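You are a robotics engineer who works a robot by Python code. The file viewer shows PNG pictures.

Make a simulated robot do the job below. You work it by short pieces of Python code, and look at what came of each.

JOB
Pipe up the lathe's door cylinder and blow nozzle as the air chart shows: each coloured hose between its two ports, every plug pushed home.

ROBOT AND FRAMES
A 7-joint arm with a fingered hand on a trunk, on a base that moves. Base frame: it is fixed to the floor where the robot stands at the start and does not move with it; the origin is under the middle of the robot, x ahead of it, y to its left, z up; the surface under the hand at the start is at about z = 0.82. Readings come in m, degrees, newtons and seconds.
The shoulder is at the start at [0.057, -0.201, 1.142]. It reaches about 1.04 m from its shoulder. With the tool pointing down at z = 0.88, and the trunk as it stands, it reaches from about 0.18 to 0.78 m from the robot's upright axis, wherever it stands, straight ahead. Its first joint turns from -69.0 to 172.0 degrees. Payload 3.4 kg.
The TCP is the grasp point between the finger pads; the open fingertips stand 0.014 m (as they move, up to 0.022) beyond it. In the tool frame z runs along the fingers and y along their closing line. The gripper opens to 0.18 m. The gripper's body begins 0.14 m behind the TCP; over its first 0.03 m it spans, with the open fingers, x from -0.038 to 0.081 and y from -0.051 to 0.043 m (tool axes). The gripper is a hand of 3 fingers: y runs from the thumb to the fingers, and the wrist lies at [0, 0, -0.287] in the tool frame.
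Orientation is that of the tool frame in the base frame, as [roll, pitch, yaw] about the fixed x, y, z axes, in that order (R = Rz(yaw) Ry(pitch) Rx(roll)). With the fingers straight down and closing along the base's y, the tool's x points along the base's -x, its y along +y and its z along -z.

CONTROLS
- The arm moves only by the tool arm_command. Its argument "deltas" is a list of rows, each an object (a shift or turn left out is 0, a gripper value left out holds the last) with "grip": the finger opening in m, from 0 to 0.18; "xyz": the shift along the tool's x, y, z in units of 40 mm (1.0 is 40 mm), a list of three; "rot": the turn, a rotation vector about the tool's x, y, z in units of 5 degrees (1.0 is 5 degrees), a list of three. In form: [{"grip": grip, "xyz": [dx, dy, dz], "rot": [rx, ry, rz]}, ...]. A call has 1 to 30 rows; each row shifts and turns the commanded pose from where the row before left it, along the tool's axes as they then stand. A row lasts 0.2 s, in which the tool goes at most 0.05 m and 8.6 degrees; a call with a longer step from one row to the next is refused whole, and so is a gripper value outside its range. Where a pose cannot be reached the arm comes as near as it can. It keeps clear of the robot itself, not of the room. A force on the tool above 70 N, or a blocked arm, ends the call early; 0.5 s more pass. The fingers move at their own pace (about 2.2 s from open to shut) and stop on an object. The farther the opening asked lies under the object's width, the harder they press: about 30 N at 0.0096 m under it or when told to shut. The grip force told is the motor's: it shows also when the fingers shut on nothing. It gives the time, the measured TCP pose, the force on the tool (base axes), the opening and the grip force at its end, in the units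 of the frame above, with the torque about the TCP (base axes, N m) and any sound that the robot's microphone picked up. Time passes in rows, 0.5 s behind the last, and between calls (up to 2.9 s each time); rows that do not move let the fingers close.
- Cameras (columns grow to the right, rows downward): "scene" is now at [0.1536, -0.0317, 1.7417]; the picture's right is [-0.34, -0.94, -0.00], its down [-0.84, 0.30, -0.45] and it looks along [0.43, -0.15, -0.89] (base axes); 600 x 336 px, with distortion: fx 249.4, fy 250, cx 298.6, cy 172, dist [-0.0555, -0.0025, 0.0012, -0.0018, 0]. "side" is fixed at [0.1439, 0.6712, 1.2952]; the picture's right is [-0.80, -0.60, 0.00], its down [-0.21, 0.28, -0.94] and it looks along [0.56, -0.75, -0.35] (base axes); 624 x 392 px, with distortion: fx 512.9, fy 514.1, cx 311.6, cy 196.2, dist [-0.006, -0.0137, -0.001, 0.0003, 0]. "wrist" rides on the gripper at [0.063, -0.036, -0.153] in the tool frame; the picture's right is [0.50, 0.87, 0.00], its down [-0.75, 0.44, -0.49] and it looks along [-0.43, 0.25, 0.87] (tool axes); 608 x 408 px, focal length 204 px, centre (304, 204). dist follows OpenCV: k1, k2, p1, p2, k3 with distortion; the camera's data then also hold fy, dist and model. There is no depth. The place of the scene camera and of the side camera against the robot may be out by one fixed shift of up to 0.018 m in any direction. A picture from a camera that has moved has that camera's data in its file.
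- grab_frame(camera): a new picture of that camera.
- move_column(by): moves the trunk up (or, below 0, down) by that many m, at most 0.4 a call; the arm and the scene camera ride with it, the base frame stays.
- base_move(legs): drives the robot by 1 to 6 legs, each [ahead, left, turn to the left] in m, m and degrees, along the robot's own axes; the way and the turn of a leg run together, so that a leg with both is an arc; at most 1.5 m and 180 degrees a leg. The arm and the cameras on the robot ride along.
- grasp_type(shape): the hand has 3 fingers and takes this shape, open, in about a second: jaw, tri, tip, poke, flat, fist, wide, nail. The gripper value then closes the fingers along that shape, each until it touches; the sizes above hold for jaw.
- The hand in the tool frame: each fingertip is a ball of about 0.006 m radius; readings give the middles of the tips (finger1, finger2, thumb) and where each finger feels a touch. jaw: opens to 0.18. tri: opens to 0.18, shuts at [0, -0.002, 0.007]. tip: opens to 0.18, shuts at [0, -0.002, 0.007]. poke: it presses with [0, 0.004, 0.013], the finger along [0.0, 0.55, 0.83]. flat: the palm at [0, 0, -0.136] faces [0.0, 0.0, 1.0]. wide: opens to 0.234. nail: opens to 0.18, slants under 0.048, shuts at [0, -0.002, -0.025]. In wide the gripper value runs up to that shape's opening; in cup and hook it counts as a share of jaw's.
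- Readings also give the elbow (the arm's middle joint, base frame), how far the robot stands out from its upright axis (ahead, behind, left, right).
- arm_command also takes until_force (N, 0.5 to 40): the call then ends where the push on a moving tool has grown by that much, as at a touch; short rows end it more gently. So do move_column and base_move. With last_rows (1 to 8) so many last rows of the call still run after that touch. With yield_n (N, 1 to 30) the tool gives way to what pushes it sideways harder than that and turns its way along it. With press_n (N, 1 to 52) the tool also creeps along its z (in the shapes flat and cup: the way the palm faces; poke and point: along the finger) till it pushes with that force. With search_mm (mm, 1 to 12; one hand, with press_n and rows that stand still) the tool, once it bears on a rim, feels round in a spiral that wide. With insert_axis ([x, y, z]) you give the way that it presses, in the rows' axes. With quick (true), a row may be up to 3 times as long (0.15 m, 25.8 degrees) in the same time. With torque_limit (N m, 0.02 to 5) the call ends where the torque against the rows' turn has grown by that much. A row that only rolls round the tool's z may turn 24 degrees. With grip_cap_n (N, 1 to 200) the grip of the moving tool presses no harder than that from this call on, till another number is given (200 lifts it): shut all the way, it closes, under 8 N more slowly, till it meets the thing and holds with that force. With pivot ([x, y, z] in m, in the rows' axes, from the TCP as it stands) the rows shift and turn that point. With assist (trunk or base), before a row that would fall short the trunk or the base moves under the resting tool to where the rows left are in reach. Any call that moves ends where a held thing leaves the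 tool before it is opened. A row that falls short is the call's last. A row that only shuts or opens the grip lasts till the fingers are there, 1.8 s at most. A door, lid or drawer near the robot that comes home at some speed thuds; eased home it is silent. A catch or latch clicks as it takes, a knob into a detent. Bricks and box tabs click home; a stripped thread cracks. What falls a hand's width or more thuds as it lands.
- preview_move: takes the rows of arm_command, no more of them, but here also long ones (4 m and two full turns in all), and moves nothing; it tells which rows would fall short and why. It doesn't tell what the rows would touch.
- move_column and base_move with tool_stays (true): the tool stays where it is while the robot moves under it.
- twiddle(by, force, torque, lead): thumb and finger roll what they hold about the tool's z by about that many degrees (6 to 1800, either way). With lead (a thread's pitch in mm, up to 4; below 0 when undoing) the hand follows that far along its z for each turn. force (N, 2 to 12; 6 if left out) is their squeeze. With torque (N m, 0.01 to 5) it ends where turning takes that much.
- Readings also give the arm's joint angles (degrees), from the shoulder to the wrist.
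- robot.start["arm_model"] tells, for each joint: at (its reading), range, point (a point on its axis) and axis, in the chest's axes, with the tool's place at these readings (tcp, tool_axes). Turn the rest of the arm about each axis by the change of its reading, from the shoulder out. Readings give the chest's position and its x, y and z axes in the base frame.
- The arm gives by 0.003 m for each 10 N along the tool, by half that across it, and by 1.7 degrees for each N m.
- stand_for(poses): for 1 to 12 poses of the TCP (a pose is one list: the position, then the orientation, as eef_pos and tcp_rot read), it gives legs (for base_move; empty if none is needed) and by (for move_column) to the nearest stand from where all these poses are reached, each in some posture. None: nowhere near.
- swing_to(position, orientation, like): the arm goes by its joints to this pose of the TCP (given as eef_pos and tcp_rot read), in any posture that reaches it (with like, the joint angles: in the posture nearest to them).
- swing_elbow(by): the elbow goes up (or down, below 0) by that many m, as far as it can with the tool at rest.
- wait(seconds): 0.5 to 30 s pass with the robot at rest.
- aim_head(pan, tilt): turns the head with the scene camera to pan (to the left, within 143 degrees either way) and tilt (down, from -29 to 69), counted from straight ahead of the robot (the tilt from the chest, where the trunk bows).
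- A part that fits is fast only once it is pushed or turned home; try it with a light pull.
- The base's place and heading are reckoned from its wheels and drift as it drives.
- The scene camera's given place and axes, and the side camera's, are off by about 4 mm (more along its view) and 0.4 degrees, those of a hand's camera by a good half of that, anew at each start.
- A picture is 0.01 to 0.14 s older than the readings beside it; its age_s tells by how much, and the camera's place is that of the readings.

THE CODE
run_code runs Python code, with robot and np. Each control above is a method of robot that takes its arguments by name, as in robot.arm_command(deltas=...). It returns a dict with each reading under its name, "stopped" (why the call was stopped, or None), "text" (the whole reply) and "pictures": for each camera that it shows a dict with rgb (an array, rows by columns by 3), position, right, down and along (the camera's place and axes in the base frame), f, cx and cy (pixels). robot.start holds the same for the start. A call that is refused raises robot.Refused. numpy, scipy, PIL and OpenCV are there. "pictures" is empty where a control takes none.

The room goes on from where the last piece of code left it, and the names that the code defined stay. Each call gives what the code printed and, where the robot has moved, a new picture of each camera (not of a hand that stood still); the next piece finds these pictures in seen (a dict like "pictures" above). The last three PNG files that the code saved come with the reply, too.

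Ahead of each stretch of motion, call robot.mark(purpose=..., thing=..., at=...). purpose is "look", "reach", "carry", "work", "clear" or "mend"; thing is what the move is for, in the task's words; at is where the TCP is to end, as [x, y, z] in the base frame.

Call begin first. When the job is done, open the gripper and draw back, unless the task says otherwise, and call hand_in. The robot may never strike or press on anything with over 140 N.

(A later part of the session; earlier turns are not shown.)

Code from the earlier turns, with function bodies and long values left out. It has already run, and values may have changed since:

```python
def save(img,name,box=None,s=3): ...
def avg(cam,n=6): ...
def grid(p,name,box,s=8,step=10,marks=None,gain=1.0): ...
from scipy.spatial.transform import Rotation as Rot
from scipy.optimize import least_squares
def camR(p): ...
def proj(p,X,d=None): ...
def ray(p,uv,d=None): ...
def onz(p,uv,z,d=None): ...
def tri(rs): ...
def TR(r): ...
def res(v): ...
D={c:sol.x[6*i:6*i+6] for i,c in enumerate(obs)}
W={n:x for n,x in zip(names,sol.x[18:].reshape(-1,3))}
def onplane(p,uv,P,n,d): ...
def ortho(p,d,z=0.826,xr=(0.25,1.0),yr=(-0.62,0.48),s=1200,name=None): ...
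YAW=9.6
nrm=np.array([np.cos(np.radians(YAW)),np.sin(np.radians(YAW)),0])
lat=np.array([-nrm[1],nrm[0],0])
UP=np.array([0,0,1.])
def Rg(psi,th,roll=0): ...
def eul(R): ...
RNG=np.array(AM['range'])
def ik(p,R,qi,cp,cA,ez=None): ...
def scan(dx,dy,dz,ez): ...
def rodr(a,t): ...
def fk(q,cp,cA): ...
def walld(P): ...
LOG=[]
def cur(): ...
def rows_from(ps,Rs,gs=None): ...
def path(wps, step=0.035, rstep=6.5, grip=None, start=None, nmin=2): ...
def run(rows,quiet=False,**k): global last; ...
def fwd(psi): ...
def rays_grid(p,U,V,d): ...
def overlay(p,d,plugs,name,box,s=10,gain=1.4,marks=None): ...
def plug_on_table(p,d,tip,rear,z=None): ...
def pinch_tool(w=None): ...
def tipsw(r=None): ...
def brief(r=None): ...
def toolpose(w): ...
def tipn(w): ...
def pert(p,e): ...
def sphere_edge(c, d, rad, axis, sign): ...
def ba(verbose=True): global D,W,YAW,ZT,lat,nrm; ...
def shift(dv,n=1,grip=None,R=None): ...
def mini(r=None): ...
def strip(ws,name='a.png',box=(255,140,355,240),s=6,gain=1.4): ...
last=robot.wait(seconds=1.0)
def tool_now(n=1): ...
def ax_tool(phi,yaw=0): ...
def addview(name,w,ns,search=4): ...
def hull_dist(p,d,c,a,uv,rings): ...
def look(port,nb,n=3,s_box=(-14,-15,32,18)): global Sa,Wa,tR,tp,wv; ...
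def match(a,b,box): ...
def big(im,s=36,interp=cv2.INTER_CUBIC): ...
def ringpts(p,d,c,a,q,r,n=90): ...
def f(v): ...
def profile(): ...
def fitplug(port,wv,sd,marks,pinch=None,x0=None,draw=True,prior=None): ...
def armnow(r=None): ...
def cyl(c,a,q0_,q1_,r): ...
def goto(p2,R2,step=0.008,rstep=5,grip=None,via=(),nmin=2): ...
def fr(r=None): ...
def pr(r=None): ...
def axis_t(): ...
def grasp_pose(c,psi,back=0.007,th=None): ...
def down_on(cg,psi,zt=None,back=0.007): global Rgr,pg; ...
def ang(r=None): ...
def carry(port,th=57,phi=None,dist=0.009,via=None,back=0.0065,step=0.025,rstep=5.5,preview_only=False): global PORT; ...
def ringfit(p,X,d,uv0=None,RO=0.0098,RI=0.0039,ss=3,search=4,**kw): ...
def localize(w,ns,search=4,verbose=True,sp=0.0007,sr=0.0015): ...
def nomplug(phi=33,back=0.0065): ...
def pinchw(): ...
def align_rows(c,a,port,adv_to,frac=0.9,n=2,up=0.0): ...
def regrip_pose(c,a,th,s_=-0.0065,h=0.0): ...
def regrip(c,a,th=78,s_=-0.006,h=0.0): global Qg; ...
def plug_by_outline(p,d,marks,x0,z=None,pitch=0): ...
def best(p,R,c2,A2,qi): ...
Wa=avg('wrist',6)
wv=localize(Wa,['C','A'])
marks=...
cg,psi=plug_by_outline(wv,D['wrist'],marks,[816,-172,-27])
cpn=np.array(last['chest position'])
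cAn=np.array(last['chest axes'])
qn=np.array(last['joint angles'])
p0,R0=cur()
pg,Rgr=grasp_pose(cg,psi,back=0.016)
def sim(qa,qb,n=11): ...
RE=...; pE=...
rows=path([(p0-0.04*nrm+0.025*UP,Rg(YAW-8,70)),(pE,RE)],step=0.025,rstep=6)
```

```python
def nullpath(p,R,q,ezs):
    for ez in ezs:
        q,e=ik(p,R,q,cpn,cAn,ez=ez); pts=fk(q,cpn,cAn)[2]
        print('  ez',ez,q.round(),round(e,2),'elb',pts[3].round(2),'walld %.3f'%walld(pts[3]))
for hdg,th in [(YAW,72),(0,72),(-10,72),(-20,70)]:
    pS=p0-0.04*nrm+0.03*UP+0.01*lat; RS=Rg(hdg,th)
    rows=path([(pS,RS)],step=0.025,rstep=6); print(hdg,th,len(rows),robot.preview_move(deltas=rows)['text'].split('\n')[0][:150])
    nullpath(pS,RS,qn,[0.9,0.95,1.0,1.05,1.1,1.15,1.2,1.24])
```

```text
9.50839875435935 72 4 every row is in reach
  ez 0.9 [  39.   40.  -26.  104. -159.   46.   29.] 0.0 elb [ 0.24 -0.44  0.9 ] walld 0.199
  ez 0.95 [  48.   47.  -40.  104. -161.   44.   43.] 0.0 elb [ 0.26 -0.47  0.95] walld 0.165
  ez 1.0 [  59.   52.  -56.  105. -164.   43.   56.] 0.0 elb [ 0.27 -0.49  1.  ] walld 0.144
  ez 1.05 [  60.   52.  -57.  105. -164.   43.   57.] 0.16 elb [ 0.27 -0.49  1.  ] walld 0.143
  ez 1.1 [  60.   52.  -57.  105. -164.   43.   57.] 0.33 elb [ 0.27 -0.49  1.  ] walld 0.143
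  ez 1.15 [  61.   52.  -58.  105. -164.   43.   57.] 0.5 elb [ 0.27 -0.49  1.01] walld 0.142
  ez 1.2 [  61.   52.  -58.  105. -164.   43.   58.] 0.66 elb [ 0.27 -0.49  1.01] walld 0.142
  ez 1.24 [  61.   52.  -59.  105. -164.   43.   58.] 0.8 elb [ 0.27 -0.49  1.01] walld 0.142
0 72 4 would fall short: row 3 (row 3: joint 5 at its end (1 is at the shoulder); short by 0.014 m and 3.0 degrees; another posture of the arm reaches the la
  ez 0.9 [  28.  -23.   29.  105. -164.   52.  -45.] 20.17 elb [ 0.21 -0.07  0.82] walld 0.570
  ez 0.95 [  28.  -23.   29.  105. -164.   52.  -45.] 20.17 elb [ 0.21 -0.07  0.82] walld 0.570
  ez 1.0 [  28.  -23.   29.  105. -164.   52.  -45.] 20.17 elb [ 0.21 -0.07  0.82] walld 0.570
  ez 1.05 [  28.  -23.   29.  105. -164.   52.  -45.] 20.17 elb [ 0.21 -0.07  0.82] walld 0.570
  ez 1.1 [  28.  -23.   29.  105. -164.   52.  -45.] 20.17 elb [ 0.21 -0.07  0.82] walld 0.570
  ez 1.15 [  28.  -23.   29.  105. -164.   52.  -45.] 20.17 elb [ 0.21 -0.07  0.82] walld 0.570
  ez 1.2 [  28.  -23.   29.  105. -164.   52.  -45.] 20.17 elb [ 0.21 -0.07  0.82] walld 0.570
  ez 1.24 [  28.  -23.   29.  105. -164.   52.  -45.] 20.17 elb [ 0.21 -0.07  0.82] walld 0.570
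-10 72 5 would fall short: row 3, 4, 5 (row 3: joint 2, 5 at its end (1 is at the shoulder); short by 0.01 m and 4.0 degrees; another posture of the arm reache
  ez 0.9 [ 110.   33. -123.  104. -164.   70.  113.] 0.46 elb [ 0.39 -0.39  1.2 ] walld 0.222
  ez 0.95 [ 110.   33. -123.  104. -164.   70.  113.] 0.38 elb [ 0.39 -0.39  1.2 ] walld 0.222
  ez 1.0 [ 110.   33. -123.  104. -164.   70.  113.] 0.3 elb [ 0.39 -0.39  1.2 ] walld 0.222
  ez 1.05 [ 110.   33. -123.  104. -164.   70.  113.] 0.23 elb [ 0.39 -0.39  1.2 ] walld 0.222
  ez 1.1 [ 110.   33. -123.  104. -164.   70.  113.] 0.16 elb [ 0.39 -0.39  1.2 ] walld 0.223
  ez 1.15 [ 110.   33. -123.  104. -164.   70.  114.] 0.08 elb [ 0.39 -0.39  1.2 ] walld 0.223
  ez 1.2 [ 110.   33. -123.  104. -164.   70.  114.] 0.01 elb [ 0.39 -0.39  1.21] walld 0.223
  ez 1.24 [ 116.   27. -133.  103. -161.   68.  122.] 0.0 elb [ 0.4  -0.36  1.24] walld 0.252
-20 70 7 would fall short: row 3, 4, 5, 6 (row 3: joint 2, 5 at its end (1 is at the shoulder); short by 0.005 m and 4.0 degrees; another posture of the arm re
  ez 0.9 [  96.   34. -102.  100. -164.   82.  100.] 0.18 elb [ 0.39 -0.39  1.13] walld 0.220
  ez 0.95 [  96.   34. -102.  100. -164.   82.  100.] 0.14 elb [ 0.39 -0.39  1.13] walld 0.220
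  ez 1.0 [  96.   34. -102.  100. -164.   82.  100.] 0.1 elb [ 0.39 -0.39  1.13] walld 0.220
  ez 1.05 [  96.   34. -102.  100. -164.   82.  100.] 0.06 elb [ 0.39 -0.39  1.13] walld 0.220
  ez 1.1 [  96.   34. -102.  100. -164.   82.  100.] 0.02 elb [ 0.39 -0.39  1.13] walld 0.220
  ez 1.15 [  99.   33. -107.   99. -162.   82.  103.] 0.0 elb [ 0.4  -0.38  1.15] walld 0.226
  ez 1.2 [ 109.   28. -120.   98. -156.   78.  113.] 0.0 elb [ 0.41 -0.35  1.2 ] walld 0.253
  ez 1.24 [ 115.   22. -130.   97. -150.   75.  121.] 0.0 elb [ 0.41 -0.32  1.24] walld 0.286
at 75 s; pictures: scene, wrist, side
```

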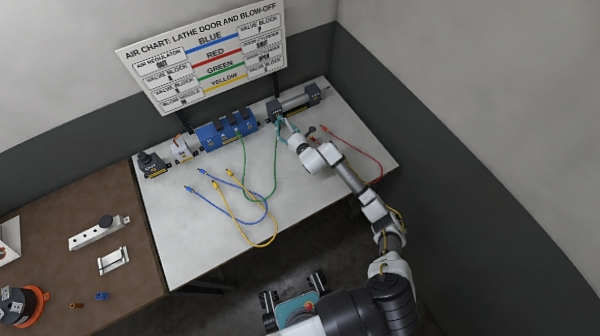

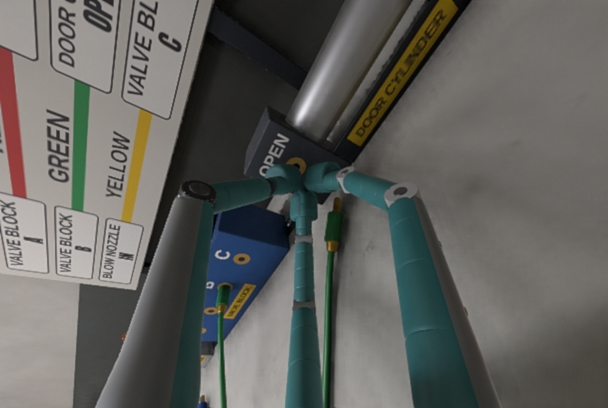

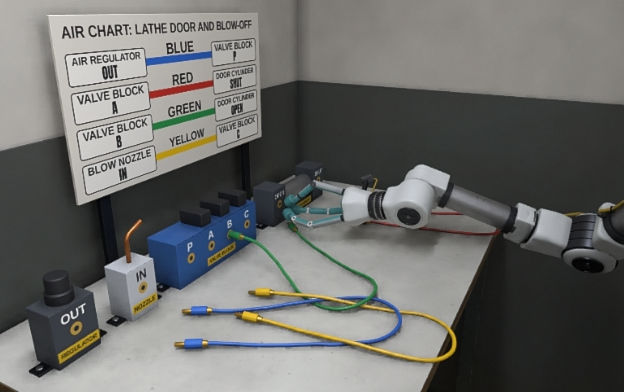

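```python
pE=pg-0.036*fwd(psi)+0.04*UP
for hdg,th in [(YAW,57),(YAW,52),(3,55)]:
    pS=p0-0.035*nrm+0.022*UP; RS=Rg(hdg,th)
    rows=path([(pS,RS),(pE,RE)],step=0.025,rstep=5); print(hdg,th,len(rows),robot.preview_move(deltas=rows)['text'].split('\n')[0][:150])
    nullpath(pS,RS,qn,[0.9,1.0,1.05,1.1,1.15,1.2,1.24])
for th in [57,63,68,72]:
    print('OPEN',th); nullpath(W['OPEN']-0.04*nrm+0.007*UP,Rg(YAW,th),np.array([113,42,-123,86,-131,25,67.]),[1.15,1.2,1.24,1.27])
```

```text
9.50839875435935 57 13 every row is in reach
  ez 0.9 [  44.   33.  -20.   97. -148.   65.   14.] 0.0 elb [ 0.28 -0.4   0.9 ] walld 0.227
  ez 1.0 [  61.   47.  -49.   96. -141.   54.   34.] 0.0 elb [ 0.29 -0.47  1.  ] walld 0.159
  ez 1.05 [  73.   51.  -66.   96. -139.   50.   43.] 0.0 elb [ 0.3  -0.48  1.05] walld 0.144
  ez 1.1 [  86.   52.  -83.   96. -138.   45.   52.] 0.0 elb [ 0.31 -0.49  1.1 ] walld 0.139
  ez 1.15 [  99.   51. -101.   96. -138.   40.   62.] 0.0 elb [ 0.32 -0.48  1.15] walld 0.143
  ez 1.2 [ 111.   47. -117.   96. -139.   36.   73.] 0.0 elb [ 0.33 -0.46  1.2 ] walld 0.158
  ez 1.24 [ 119.   42. -129.   96. -141.   32.   84.] 0.0 elb [ 0.34 -0.44  1.24] walld 0.178
9.50839875435935 52 15 every row is in reach
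  ez 0.9 [  46.   29.  -17.   95. -148.   72.   10.] 0.0 elb [ 0.29 -0.38  0.9 ] walld 0.243
  ez 1.0 [  63.   45.  -47.   93. -137.   60.   29.] 0.0 elb [ 0.31 -0.46  1.  ] walld 0.168
  ez 1.05 [  74.   49.  -64.   93. -133.   54.   37.] 0.0 elb [ 0.31 -0.47  1.05] walld 0.151
  ez 1.1 [  86.   51.  -81.   92. -130.   49.   44.] 0.0 elb [ 0.32 -0.48  1.1 ] walld 0.144
  ez 1.15 [  99.   50.  -99.   92. -127.   43.   52.] 0.0 elb [ 0.33 -0.47  1.15] walld 0.147
  ez 1.2 [ 111.   46. -115.   92. -126.   36.   60.] 0.0 elb [ 0.34 -0.46  1.2 ] walld 0.160
  ez 1.24 [ 119.   42. -128.   92. -126.   31.   69.] 0.0 elb [ 0.34 -0.44  1.24] walld 0.179
3 55 13 every row is in reach
  ez 0.9 [  46.   30.  -21.   99. -156.   71.   21.] 0.0 elb [ 0.29 -0.39  0.9 ] walld 0.241
  ez 1.0 [  63.   44.  -50.   97. -147.   63.   41.] 0.0 elb [ 0.31 -0.45  1.  ] walld 0.171
  ez 1.05 [  75.   48.  -66.   96. -143.   58.   50.] 0.0 elb [ 0.32 -0.47  1.05] walld 0.156
  ez 1.1 [  87.   49.  -82.   96. -141.   54.   58.] 0.0 elb [ 0.33 -0.47  1.1 ] walld 0.150
  ez 1.15 [  99.   48.  -99.   96. -139.   49.   67.] 0.0 elb [ 0.34 -0.47  1.15] walld 0.155
  ez 1.2 [ 110.   44. -115.   96. -137.   44.   76.] 0.0 elb [ 0.35 -0.45  1.2 ] walld 0.169
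  ez 1.24 [ 118.   40. -127.   95. -137.   40.   85.] 0.0 elb [ 0.35 -0.43  1.24] walld 0.189
OPEN 57
  ez 1.15 [ 100.   47. -103.   88. -136.   36.   61.] 0.0 elb [ 0.34 -0.46  1.15] walld 0.159
  ez 1.2 [ 110.   42. -119.   88. -137.   31.   73.] 0.0 elb [ 0.35 -0.44  1.2 ] walld 0.177
  ez 1.24 [ 118.   37. -132.   89. -140.   28.   85.] 0.0 elb [ 0.36 -0.41  1.24] walld 0.201
  ez 1.27 [ 123.   32. -140.   90. -145.   25.   98.] 0.0 elb [ 0.37 -0.39  1.27] walld 0.227
OPEN 63
  ez 1.15 [ 100.   47. -106.   93. -151.   36.   76.] 0.0 elb [ 0.34 -0.46  1.15] walld 0.157
  ez 1.2 [ 111.   42. -122.   93. -156.   34.   91.] 0.0 elb [ 0.35 -0.44  1.2 ] walld 0.177
  ez 1.24 [ 118.   36. -134.   94. -161.   33.  106.] 0.0 elb [ 0.37 -0.41  1.24] walld 0.204
  ez 1.27 [ 121.   32. -140.   95. -164.   32.  116.] 0.01 elb [ 0.37 -0.39  1.26] walld 0.224
OPEN 68
  ez 1.15 [  97.   48. -104.   96. -164.   37.   85.] 0.04 elb [ 0.34 -0.47  1.13] walld 0.153
  ez 1.2 [  97.   48. -105.   96. -164.   37.   85.] 0.18 elb [ 0.34 -0.47  1.14] walld 0.153
  ez 1.24 [  97.   48. -105.   96. -164.   37.   85.] 0.29 elb [ 0.34 -0.47  1.14] walld 0.154
  ez 1.27 [  97.   48. -105.   96. -164.   37.   85.] 0.37 elb [ 0.34 -0.47  1.14] walld 0.154
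OPEN 72
  ez 1.15 [  63.   49.  -61.   96. -164.   38.   57.] 0.43 elb [ 0.29 -0.47  1.  ] walld 0.154
  ez 1.2 [  63.   49.  -61.   96. -164.   38.   57.] 0.57 elb [ 0.29 -0.47  1.  ] walld 0.154
  ez 1.24 [  63.   49.  -61.   96. -164.   38.   57.] 0.68 elb [ 0.29 -0.47  1.01] walld 0.154
  ez 1.27 [  64.   49.  -62.   96. -164.   38.   57.] 0.77 elb [ 0.29 -0.47  1.01] walld 0.154
at 75 s; pictures: scene, wrist, side
```

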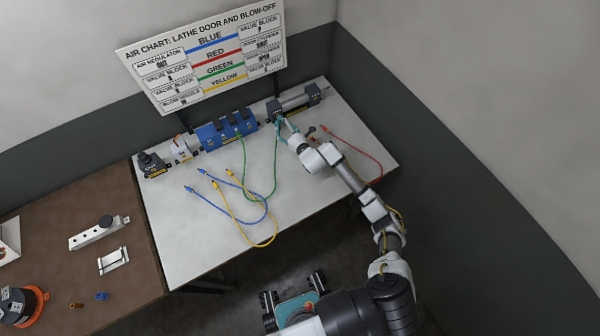

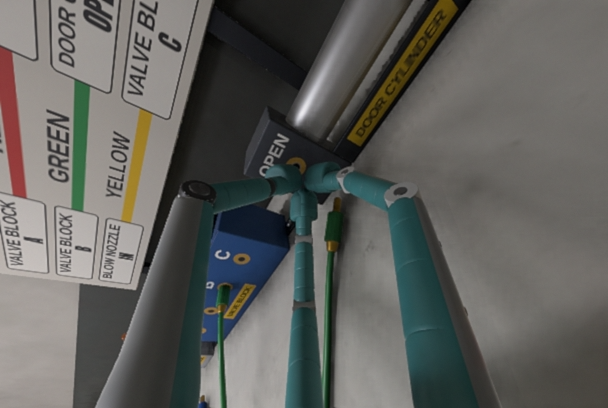

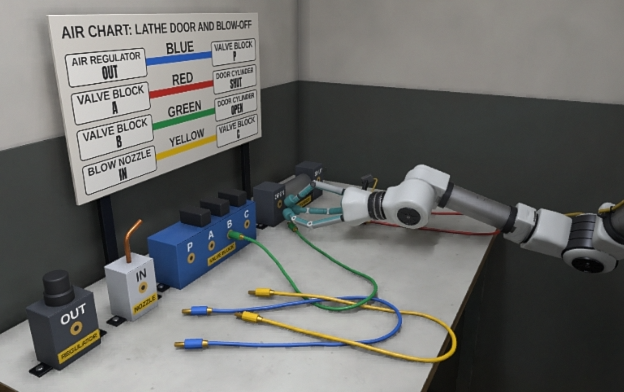

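```python
def best2(p,R,c2,A2,qi,sg):
    def f(q):
        a,B,pts,_=fk(q,c2,A2)
        m=np.minimum(q-RNG[:,0],RNG[:,1]-q)
        return np.r_[(a-p)*2000,Rot.from_matrix(B@R.T).as_rotvec()*600,np.maximum(20-m,0)*.1,max(20-sg*q[5],0)*.1,max(0.98-pts[3,2],0)*30,max(0.14-walld(pts[3]),0)*40,(q-qi)*0.002]
    qi=np.array(qi,float)
    s=least_squares(f,qi,max_nfev=200,method='lm')
    return s.x,np.sum(s.fun[:-7]**2)
PL={'g2':((0.816,-0.170),-29),'r1':((0.715,-0.297),27),'r2':((0.752,-0.367),26),'b1':((0.725,0.196),42),'b2':((0.6615,0.261),40),'y1':((0.686,0.071),9),'y2':((0.643,0.157),15)}
T={}
for k,(c,h) in PL.items(): T[k]=grasp_pose(np.r_[c,0.829],h,back=0.016)
for k in ['SHUT','OPEN','C','A','P','IN','OUT']:
    for th in (57,72): T[k+str(th)]=(W[k]-0.034*nrm+0.007*UP,Rg(YAW,th))
for name,sg,qi,dz in [('same',1,[110,30,-120,90,-140,50,100],-0.15),('flip',-1,[90,30,-100,90,20,-50,-80],0.0)]:
    print(name,dz)
    for k,(p,R) in T.items():
        q,e=best2(p,R,cpn+dz*UP,cAn,qi,sg); pts=fk(q,cpn+dz*UP,cAn)[2]
        print('  %-7s'%k,q.round().astype(int),'cost %.1f'%e,'elb',pts[3].round(2),'wall %.2f'%walld(pts[3]))
```

```text
same -0.15
  g2      [ 120   22 -117   85 -125   77   99] cost 0.0 elb [ 0.4  -0.32  1.13] wall 0.29
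  r1      [ 128   76 -129  100  -71   24  -16] cost 5.7 elb [ 0.16 -0.57  1.03] wall 0.08
  r2      [ 124   75 -128   89  -51   25  -38] cost 5.6 elb [ 0.17 -0.57  1.03] wall 0.08
  b1      [ 125   14 -121   90 -114   22   63] cost 0.0 elb [ 0.4  -0.27  1.16] wall 0.34
  b2      [ 122    8 -111   96 -125   38   78] cost 0.0 elb [ 0.41 -0.22  1.15] wall 0.38
  y1      [ 124   17 -111  110 -130   67   99] cost 0.0 elb [ 0.4  -0.29  1.16] wall 0.32
  y2      [ 124    9 -108  108 -129   69  100] cost 0.0 elb [ 0.4  -0.23  1.16] wall 0.38
  SHUT57  [ 122   55 -128   68  -65   23   -7] cost 0.3 elb [ 0.28 -0.5   1.08] wall 0.13
  SHUT72  [ 132   51 -143   80 -145    4   83] cost 4.9 elb [ 0.28 -0.49  1.12] wall 0.14
  OPEN57  [ 123   44 -118   86 -111   36   50] cost 0.0 elb [ 0.33 -0.45  1.11] wall 0.17
  OPEN72  [  93   53  -80   98 -146   42   58] cost 0.1 elb [ 0.31 -0.49  0.98] wall 0.14
  C57     [ 124   30 -116   90 -120   45   70] cost 0.0 elb [ 0.37 -0.37  1.14] wall 0.24
  C72     [ 123   30 -119  101 -152   50  100] cost 0.6 elb [ 0.37 -0.37  1.13] wall 0.24
  A57     [ 122   16 -111   86 -122   53   78] cost 0.0 elb [ 0.4  -0.28  1.14] wall 0.33
  A72     [ 130    8 -127   96 -145   54  114] cost 0.0 elb [ 0.39 -0.23  1.19] wall 0.38
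  P57     [ 120    9 -109   82 -122   57   80] cost 0.0 elb [ 0.41 -0.23  1.14] wall 0.37
  P72     [ 123    6 -118   92 -144   60  107] cost 0.0 elb [ 0.41 -0.21  1.15] wall 0.39
  IN57    [ 104   -4  -85   70 -138   73   70] cost 0.0 elb [ 0.44 -0.15  1.04] wall 0.45
  IN72    [ 114   -6 -105   79 -145   68   97] cost 0.1 elb [ 0.42 -0.13  1.09] wall 0.47
  OUT57   [ 101  -25  -79   45 -144   72   65] cost 4.8 elb [ 0.39 -0.01  1.03] wall 0.59
  OUT72   [ 107  -24  -98   56 -148   69   88] cost 4.6 elb [ 0.39 -0.02  1.05] wall 0.59
flip 0.0
  g2      [  85   27 -105   94   22  -87  -69] cost 0.0 elb [ 0.4  -0.35  1.06] wall 0.26
  r1      [-76 106  49 103 -18  -3 -77] cost 17.3 elb [ 0.19 -0.56  1.14] wall 0.08
  r2      [  93   75 -112  103   62   -9 -157] cost 6.9 elb [ 0.18 -0.56  1.12] wall 0.08
  b1      [  89   21 -112   99   14  -36  -96] cost 0.0 elb [ 0.42 -0.31  1.08] wall 0.29
  b2      [  87   13 -111  103   11  -50  -90] cost 0.0 elb [ 0.43 -0.26  1.07] wall 0.34
  y1      [  85   24 -110  115   10  -79  -77] cost 0.0 elb [ 0.41 -0.33  1.06] wall 0.28
  y2      [  84   14 -111  115   10  -82  -76] cost 0.0 elb [ 0.42 -0.27  1.05] wall 0.33
  SHUT57  [  92   58 -107   84   41  -19 -124] cost 0.8 elb [ 0.28 -0.51  1.12] wall 0.12
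  SHUT72  [  50   54  -53   83   18  -17 -130] cost 0.1 elb [ 0.24 -0.5   0.97] wall 0.14
  OPEN57  [  92   48 -109   99   20  -40  -96] cost 0.0 elb [ 0.33 -0.47  1.11] wall 0.15
  OPEN72  [ 77  50 -99  95 -15 -37 -76] cost 0.0 elb [ 0.31 -0.48  1.05] wall 0.15
  C57     [  91   35 -108  101   18  -54  -89] cost 0.0 elb [ 0.39 -0.4   1.1 ] wall 0.21
  C72     [  81   37 -105   98  -11  -54  -76] cost 0.0 elb [ 0.37 -0.41  1.05] wall 0.21
  A57     [  91   21 -107   97   20  -63  -85] cost 0.0 elb [ 0.42 -0.31  1.09] wall 0.29
  A72     [  82   22 -108   95   -6  -65  -75] cost 0.0 elb [ 0.41 -0.32  1.04] wall 0.29
  P57     [  90   13 -107   93   21  -66  -84] cost 0.0 elb [ 0.43 -0.26  1.09] wall 0.34
  P72     [  83   14 -109   91   -4  -68  -74] cost 0.0 elb [ 0.42 -0.26  1.04] wall 0.34
  IN57    [  86   -3 -102   80   22  -71  -86] cost 0.0 elb [ 0.43 -0.15  1.06] wall 0.45
  IN72    [  83   -3 -110   79    2  -72  -73] cost 0.0 elb [ 0.42 -0.15  1.04] wall 0.45
  OUT57   [  84  -24 -104   55   26  -68  -88] cost 4.6 elb [ 0.38 -0.01  1.06] wall 0.59
  OUT72   [  75  -23 -105   53    0  -68  -79] cost 4.1 elb [ 0.37 -0.02  1.01] wall 0.59
at 75 s; pictures: none, as the robot has not moved
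```

```python
def swingstat(qa,qb):
    P=np.array([fk(qa+(qb-qa)*t,cpn,cAn)[0] for t in np.linspace(0,1,41)])
    L=np.linalg.norm(np.diff(P,axis=0),axis=1).sum(); a,b=P[0],P[-1]; u=(b-a); uu=max(u@u,1e-9)
    t=np.clip((P-a)@u/uu,0,1); dev=np.linalg.norm(P-a-np.outer(t,u),axis=1).max()
    return L,dev,P[:,2].min(),P[:,2].max(),((P-W['OPEN'])@nrm).max()
res=[]
for thS,hS in [(78,YAW),(85,YAW),(78,18)]:
    pS=p0-0.04*nrm+0.03*UP; RS=Rg(hS,thS); qS,e=ik(pS,RS,qn,cpn,cAn)
    if e>0.1: print('no',thS,hS); continue
    for hE in [10,0,-15,-29]:
        for thE in [57,70]:
            for ez in [0.95,1.05,1.12]:
                pE_=pg-0.04*fwd(psi)+0.075*UP; RE_=Rg(hE,thE)
                qE,e=ik(pE_,RE_,np.array([78,30,-95,90,20,-60,-90.]),cpn,cAn,ez=ez)
                res.append((swingstat(qS,qE),thS,hS,hE,thE,ez,qE.round()))
res.sort(key=lambda r:r[0][0])
for r in res[:14]+res[-30::4]: print(np.round(r[0],3),r[1:])
```

```text
[ 0.53   0.211  0.897  1.11  -0.075] (78, 18, 10, 70, 0.95, array([  52.,   46.,  -64.,  113.,   -3.,  -53., -110.]))
[ 0.532  0.222  0.897  1.085 -0.075] (78, 18, 10, 70, 1.05, array([ 76.,  52., -95., 113.,  -6., -51., -87.]))
[ 0.571  0.247  0.897  1.064 -0.075] (78, 18, 10, 70, 1.12, array([  95.,   51., -118.,  112.,   -9.,  -50.,  -71.]))
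[ 0.575  0.232  0.897  1.128 -0.075] (78, 18, 0, 70, 0.95, array([  56.,   42.,  -70.,  112.,   -8.,  -67., -102.]))
[ 0.597  0.252  0.897  1.115 -0.075] (78, 18, 0, 70, 1.05, array([ 79.,  47., -98., 113.,  -5., -66., -82.]))
[ 0.62   0.255  0.897  1.141 -0.075] (85, np.float64(9.50839875435935), 10, 70, 0.95, array([  52.,   46.,  -64.,  113.,   -3.,  -53., -110.]))
[ 0.625  0.253  0.897  1.15  -0.069] (78, 18, -15, 70, 0.95, array([ 61.,  33., -76., 107., -10., -86., -94.]))
[ 0.634  0.261  0.897  1.154 -0.063] (78, 18, 10, 57, 1.05, array([  76.,   50.,  -85.,  115.,   20.,  -58., -108.]))
[ 0.638  0.271  0.897  1.131 -0.068] (78, 18, 10, 57, 1.12, array([  94.,   51., -107.,  114.,   19.,  -52.,  -94.]))
[ 0.641  0.257  0.897  1.157 -0.055] (78, 18, -29, 70, 0.95, array([  64.,   24.,  -78.,   98.,  -10., -100.,  -89.]))
[ 0.643  0.279  0.897  1.102 -0.075] (78, 18, 0, 70, 1.12, array([  95.,   45., -119.,  113.,   -3.,  -66.,  -69.]))
[ 0.655  0.261  0.897  1.136 -0.075] (78, np.float64(9.50839875435935), 10, 70, 0.95, array([  52.,   46.,  -64.,  113.,   -3.,  -53., -110.]))
[ 0.662  0.278  0.897  1.147 -0.062] (78, 18, -15, 70, 1.05, array([  81.,   37., -101.,  109.,    1.,  -86.,  -76.]))
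[ 0.67   0.278  0.897  1.162 -0.075] (85, np.float64(9.50839875435935), 0, 70, 0.95, array([  56.,   42.,  -70.,  112.,   -8.,  -67., -102.]))
[ 0.78   0.312  0.897  1.219 -0.051] (85, np.float64(9.50839875435935), -29, 57, 0.95, array([  63.,   21.,  -67.,   99.,    2., -103.,  -97.]))
[ 0.798  0.35   0.897  1.172 -0.072] (85, np.float64(9.50839875435935), 10, 57, 1.12, array([  94.,   51., -107.,  114.,   19.,  -52.,  -94.]))
[ 0.82   0.36   0.897  1.126 -0.075] (78, np.float64(9.50839875435935), 0, 70, 1.12, array([  95.,   45., -119.,  113.,   -3.,  -66.,  -69.]))
[ 0.827  0.35   0.897  1.18  -0.067] (78, np.float64(9.50839875435935), -15, 70, 1.05, array([  81.,   37., -101.,  109.,    1.,  -86.,  -76.]))
[ 0.842  0.348  0.897  1.232 -0.032] (85, np.float64(9.50839875435935), -29, 57, 1.05, array([  82.,   28.,  -90.,  103.,   20., -100.,  -78.]))
[ 0.866  0.356  0.897  1.222 -0.048] (78, np.float64(9.50839875435935), -15, 57, 1.05, array([ 80.,  37., -90., 110.,  17., -87., -87.]))
[ 0.898  0.388  0.897  1.173 -0.068] (78, np.float64(9.50839875435935), -15, 70, 1.12, array([  95.,   35., -118.,  111.,    7.,  -85.,  -64.]))
[ 0.93   0.393  0.897  1.193 -0.046] (78, np.float64(9.50839875435935), -29, 70, 1.12, array([  95.,   25., -117.,  104.,   18.,  -98.,  -58.]))
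at 75 s; pictures: none, as the robot has not moved
```

```python
BACK=0.0158
pg,Rgr=grasp_pose(cg,psi,back=BACK)
pE=pg-0.022*fwd(psi)+0.032*UP
pS=p0-0.032*nrm+0.016*UP; RS=Rg(YAW-3,58)
rows=path([(pS,RS),(pE,Rgr)],step=0.025,rstep=6,grip=0.036)
t=robot.preview_move(deltas=rows)['text']; print(len(rows),t)
if t.startswith('every'):
    robot.mark(purpose='mend',thing='green hose plug that fell in front of port OPEN',at=[float(v) for v in pg])
    run(rows+[{}],quiet=True); brief()
```

```text
11 every row is in reach
fingertips at the last pose, as now bent (base frame): [[0.781, -0.159, 0.864], [0.788, -0.147, 0.864], [0.79, -0.156, 0.874]]
clock: 77.4
eef_pos: [0.7813, -0.1522, 0.8724]
tcp_rot: [-123.2, 0.6, -119.4]
ft_force: [0.5, -0.5, -0.3]
torque: [-0.01, 0.01, 0.0]
width: 0.0355
finger_force: 0.0
fingertips: [[0.0214, 0.0119, 0.0067], [-0.0221, 0.0113, 0.0067], [0.0, -0.0242, 0.0073]]
joint angles: [78.3, 27.1, -72.6, 92.1, -164.0, 95.1, 83.2]
elbow: [0.3992, -0.3484, 1.0395]
at 77 s; pictures: scene, wrist, side
```

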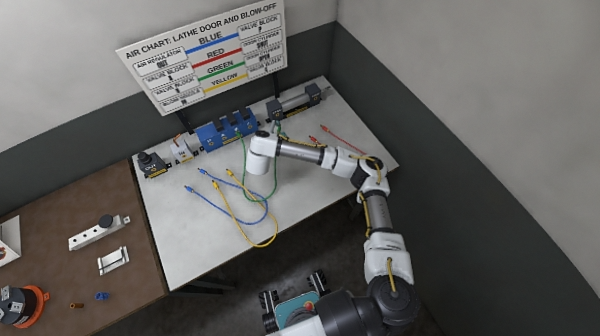

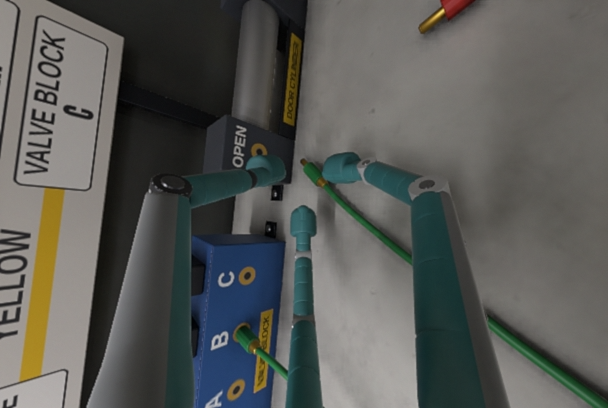

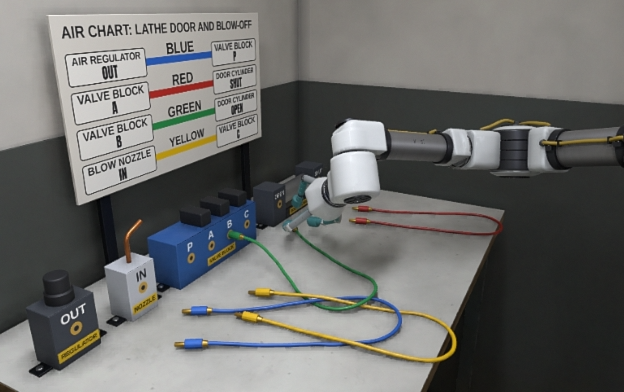

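```python
Wa=avg('wrist',6); wv=localize(Wa,['C','A','OPEN']); tp,tR=toolpose(wv); print(tp,cur()[0])
overlay(wv,D['wrist'],[(cg,fwd(psi))],'a.png',(290,148,345,203),s=14,gain=1.5)
grid(Wa,'b.png',(290,148,345,203),s=14,step=5,gain=1.5)
```

```text
C [ 0.  -0.1] 4.6; A [-0.5 -0.2] 5.6; OPEN [ 0.7 -0.3] 3.7; pert [-0.0008 -0.0005  0.0006 -0.0002 -0.0002  0.0001] res 0.6
[ 0.7814 -0.1509  0.8717] [ 0.7813 -0.1522  0.8724]
at 77 s; pictures: a.png, b.png
```

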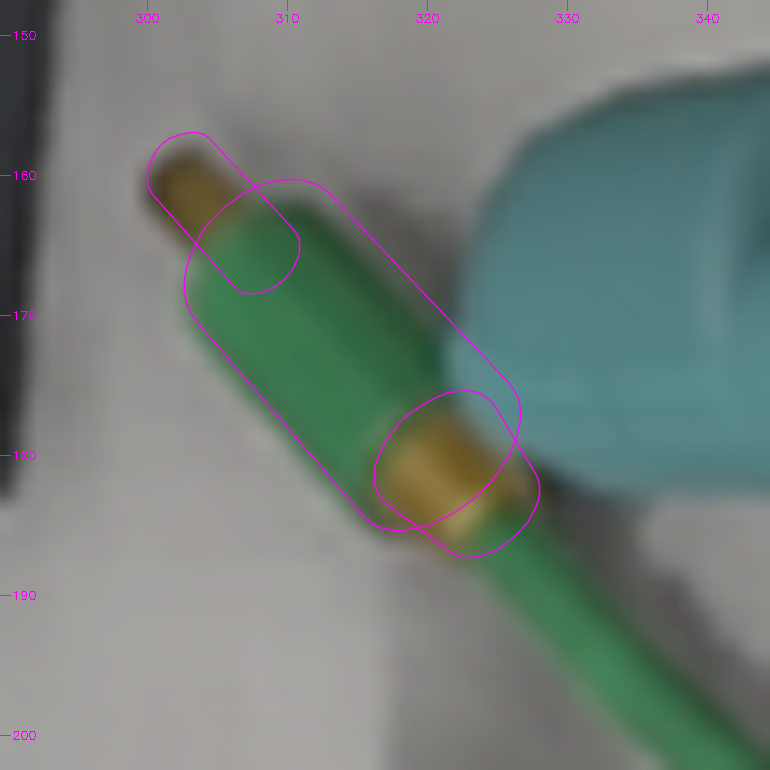

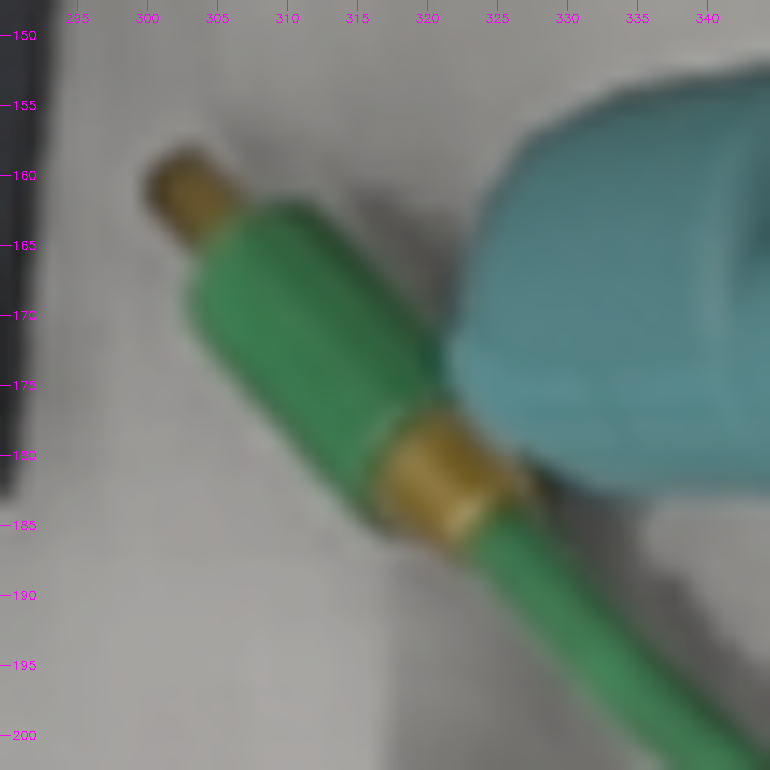

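```python
def px(box,s): return lambda X,Y:(box[0]+X/s-.5,box[1]+Y/s-.5)
q=px((290,148),14)
marks=[('body',q(186,305)),('body',q(270,415)),('body',q(355,515)),('body',q(320,208)),('body',q(380,272)),('body',q(430,328)),('body',q(390,540)),('pin',q(157,158)),('pin',q(165,222)),('pin',q(225,172)),('fer',q(425,545))]
cg2,psi2=plug_by_outline(wv,D['wrist'],marks,[816,-170,-29])
overlay(wv,D['wrist'],[(cg2,fwd(psi2))],'a.png',(290,148,345,203),s=14,gain=1.5)
pg,Rgr=grasp_pose(cg2,psi2,back=BACK); pg[2]=ZT+0.0122
rows=path([(pg+0.014*UP-0.004*fwd(psi2),Rgr),(pg+0.005*UP,Rgr),(pg,Rgr)],step=0.012,start=(tp,tR))
print(robot.preview_move(deltas=rows)['text'])
```

```text
[ 816.3 -169.   -28.6] [-0.1 -0.4 -0.2 -0.2 -0.4 -0.7  0.1  0.2 -0.3  0.2 -0.1]
every row is in reach
fingertips at the last pose, as now bent (base frame): [[0.789, -0.178, 0.82], [0.81, -0.141, 0.82], [0.816, -0.169, 0.85]]
at 77 s; pictures: scene, wrist, side, a.png
```

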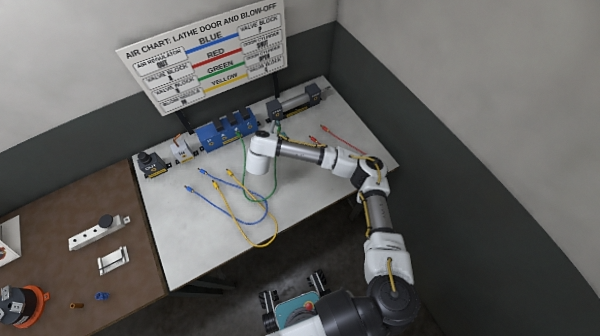

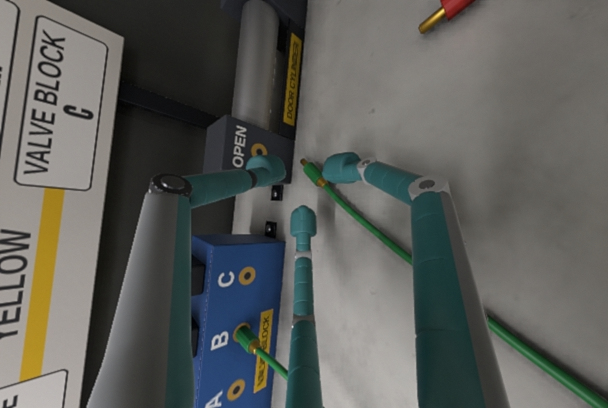

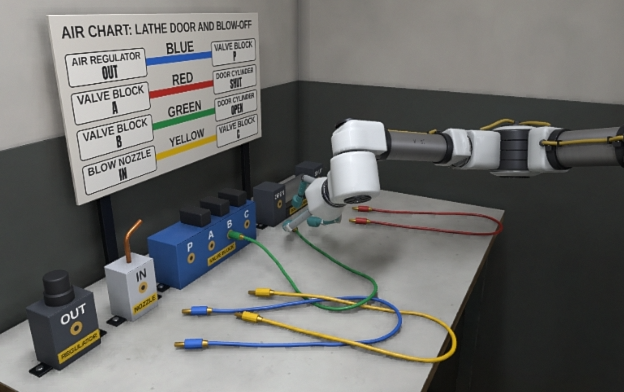

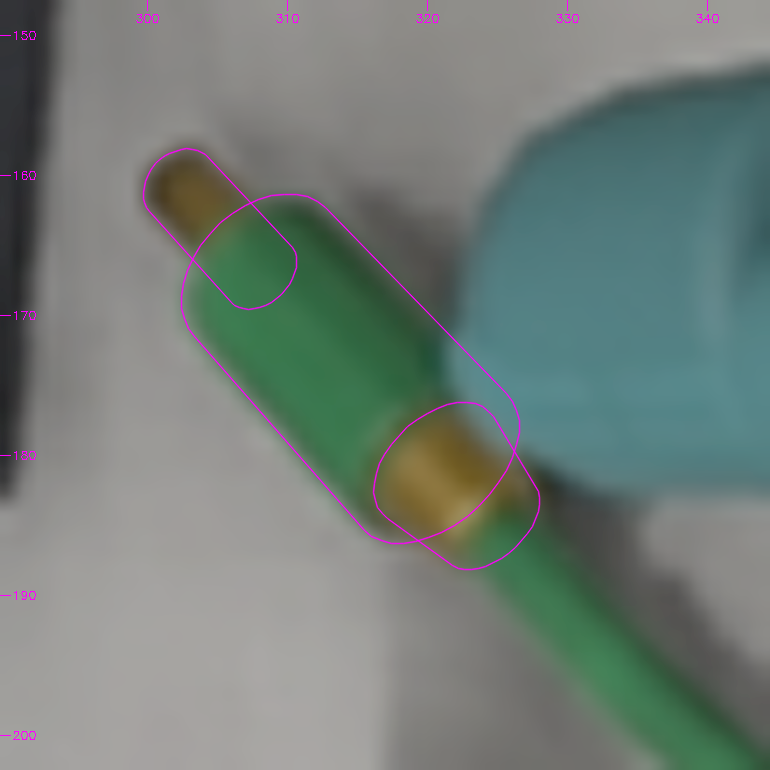

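```python
cg,psi=cg2,psi2
down_on(cg,psi,back=BACK)
def tips_on_plug(c,a,wv_):
    p,R=toolpose(wv_); T=np.array(last['fingertips'])@R.T+p-c
    l=np.cross(UP,a); l/=np.linalg.norm(l); u=np.cross(a,l)
    o=np.stack([T@a,T@l,T@u],1)*1000; print('tips on plug (s,left,up)',o.round(1).tolist()); return o
Wa=avg('wrist',5); wv=localize(Wa,['C','A','OPEN']); tp,tR=toolpose(wv); print(tp,cur()[0],pg,last['joint angles'])
tips_on_plug(cg,fwd(psi),wv)
overlay(wv,D['wrist'],[(cg,fwd(psi))],'a.png',(268,145,335,215),s=12,gain=1.6)
```

```text
79.4 w 0.0211 F 0.1 ft [0.2, -0.7, 5.7] tips [[14.8, 7.1, 6.5], [-14.6, 7.6, 7.9], [0.5, -18.3, 8.0]] touch [[0.0217, 0.0145, 0.0071], [-0.0221, 0.0155, 0.0075], None] None
mean [0.02, 0.31, 3.93]
C [-0.1 -0.2] 5.3; A unusable None; OPEN [-0.1 -0.3] 4.4; pert [ 0.      0.0001  0.0002 -0.0002 -0.0002  0.0002] res 0.2
[ 0.7996 -0.159   0.8367] [ 0.7989 -0.1577  0.8372] [ 0.8002 -0.1602  0.8345] [82.0, 26.7, -82.2, 86.1, -160.7, 87.7, 88.1]
tips on plug (s,left,up) [[-17.8, -14.0, -2.0], [-16.9, 15.4, -3.3], [-2.8, 0.4, 18.5]]
at 79 s; pictures: scene, wrist, side, a.png
```

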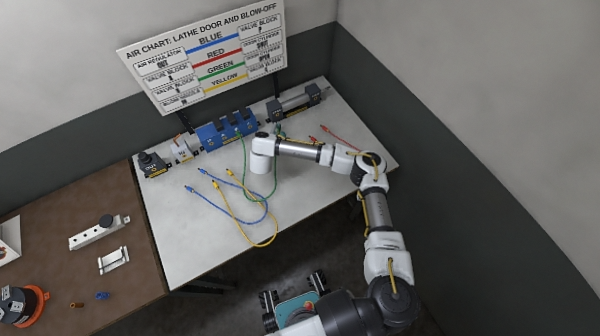

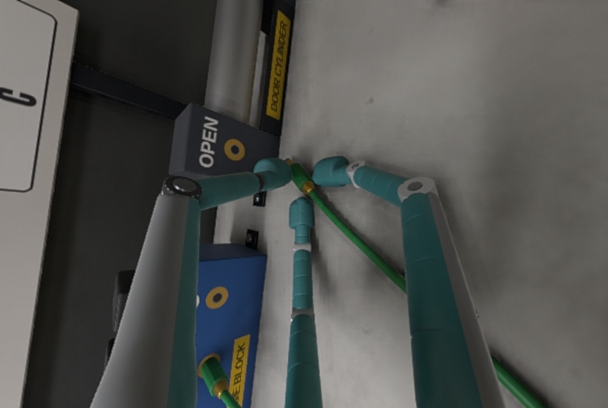

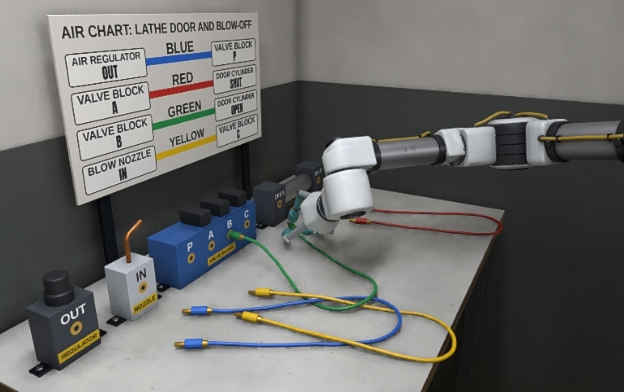

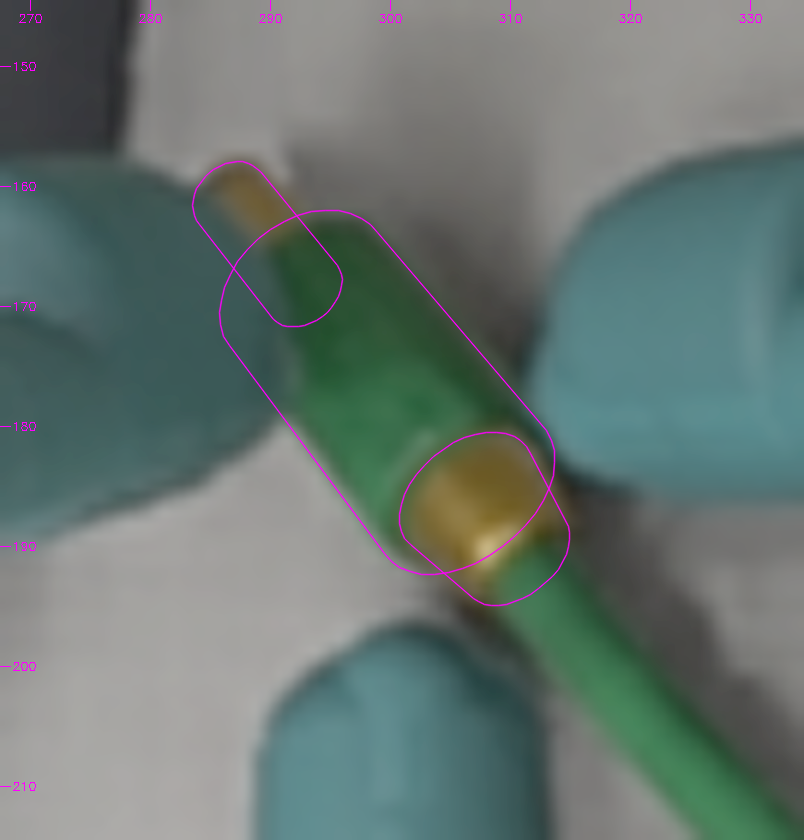

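```python
run(shift(-0.0015*UP,1,grip=0.014)+[{'grip':0.002},{},{}],quiet=True,grip_cap_n=3); mini()
Wa=avg('wrist',5); wv=localize(Wa,['C','OPEN']); tp,tR=toolpose(wv); print(tp,last['joint angles'])
tips_on_plug(cg,fwd(psi),wv)
overlay(wv,D['wrist'],[(cg,fwd(psi))],'a.png',(268,145,335,215),s=12,gain=1.6)
```

```text
81.0 w 0.0151 F 2.9 ft [-1.8, 0.3, 2.8] tips [[10.2, 4.4, 6.0], [-8.7, 2.2, 5.8], [-0.1, -10.9, 6.7]] touch [[0.0096, 0.0073, 0.0067], [-0.0078, 0.0053, 0.0068], [0.0009, -0.0079, 0.009]] None
C [ 0.6 -1. ] 5.1; OPEN [ 0.6 -0.8] 4.1; pert [ 0.0001 -0.0005  0.0008  0.0005 -0.0005 -0.0006] res 0.4
[ 0.7993 -0.1593  0.8339] [83.9, 26.6, -85.0, 85.8, -158.9, 87.1, 89.8]
tips on plug (s,left,up) [[-17.0, -9.8, -2.3], [-15.9, 9.1, -0.5], [-8.1, 0.5, 10.1]]
at 81 s; pictures: scene, wrist, side, a.png
```

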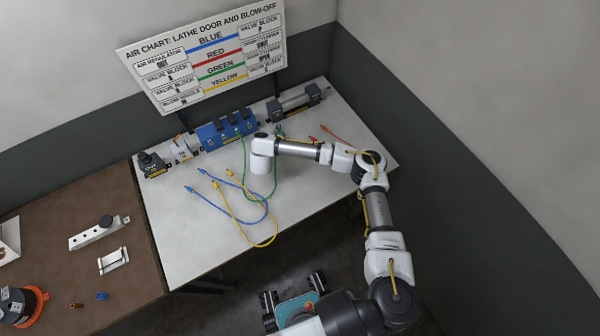

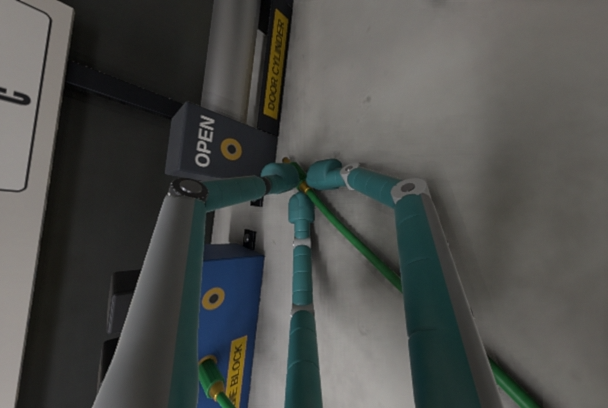

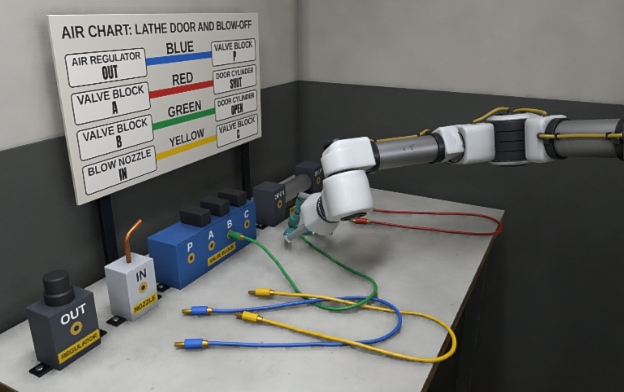

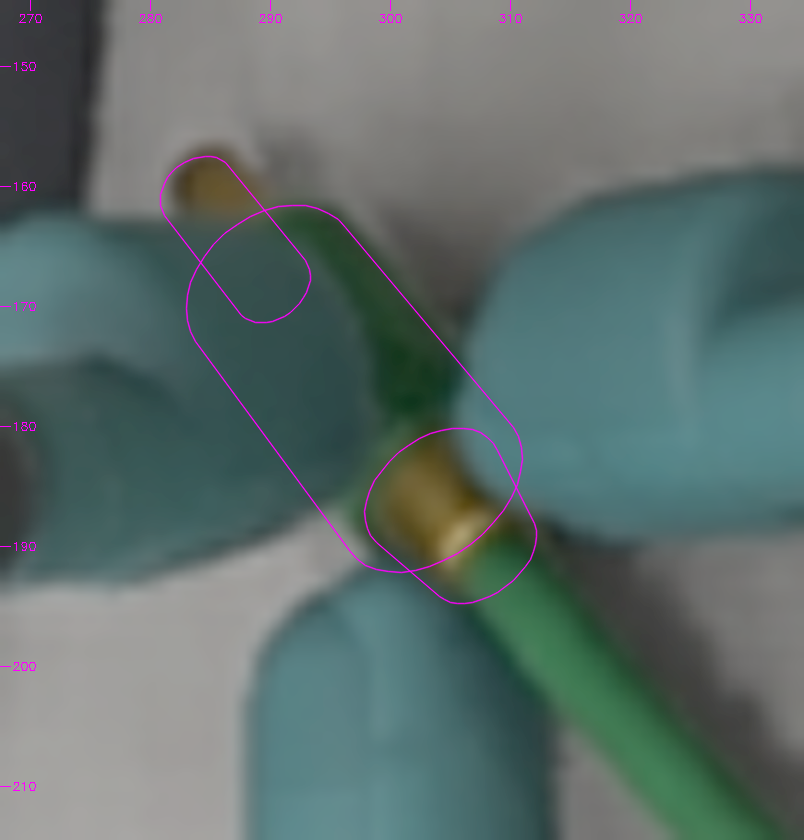

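```python
THING='green hose plug to door cylinder OPEN'
robot.mark(purpose='carry',thing=THING,at=[float(v) for v in W['OPEN']-0.05*nrm+0.007*UP])
R1=Rg(psi+10,57)
rows=path([(tp+0.008*UP,tR),(tp+0.024*UP-0.006*lat,R1)],step=0.01,rstep=5,start=(tp,tR))
run(rows+[{}],quiet=True,grip_cap_n=4); mini(); print(last['joint angles'])
Wa=avg('wrist',5); Sa=avg('side',5); wv=localize(Wa,['C','OPEN']); tp,tR=toolpose(wv)
c_,a_=nomplug(33,0.0175)
overlay(wv,D['wrist'],[(c_,a_)],'a.png',(268,145,335,215),s=12,gain=1.6)
u=proj(Sa,c_,D['side'])[0]; overlay(Sa,D['side'],[(c_,a_)],'b.png',(u[0]-26,u[1]-20,u[0]+30,u[1]+24),s=16,gain=1.4)
```

```text
82.2 w 0.0143 F 3.7 ft [0.3, 0.4, -0.3] tips [[9.4, 3.7, 6.8], [-8.7, 3.6, 5.7], [0.3, -9.8, 6.3]] touch [[0.0044, 0.0035, 0.0068], [-0.0039, 0.004, 0.0071], [0.0, -0.005, 0.008]] None
[88.3, 34.0, -88.6, 92.6, -154.3, 77.6, 85.7]
C [ 0.1 -0.9] 4.9; OPEN [-0.4 -0.9] 3.8; pert [ 0.0005  0.0003  0.0005  0.0003 -0.0006  0.0001] res 0.2
at 82 s; pictures: scene, wrist, side, a.png, b.png
```

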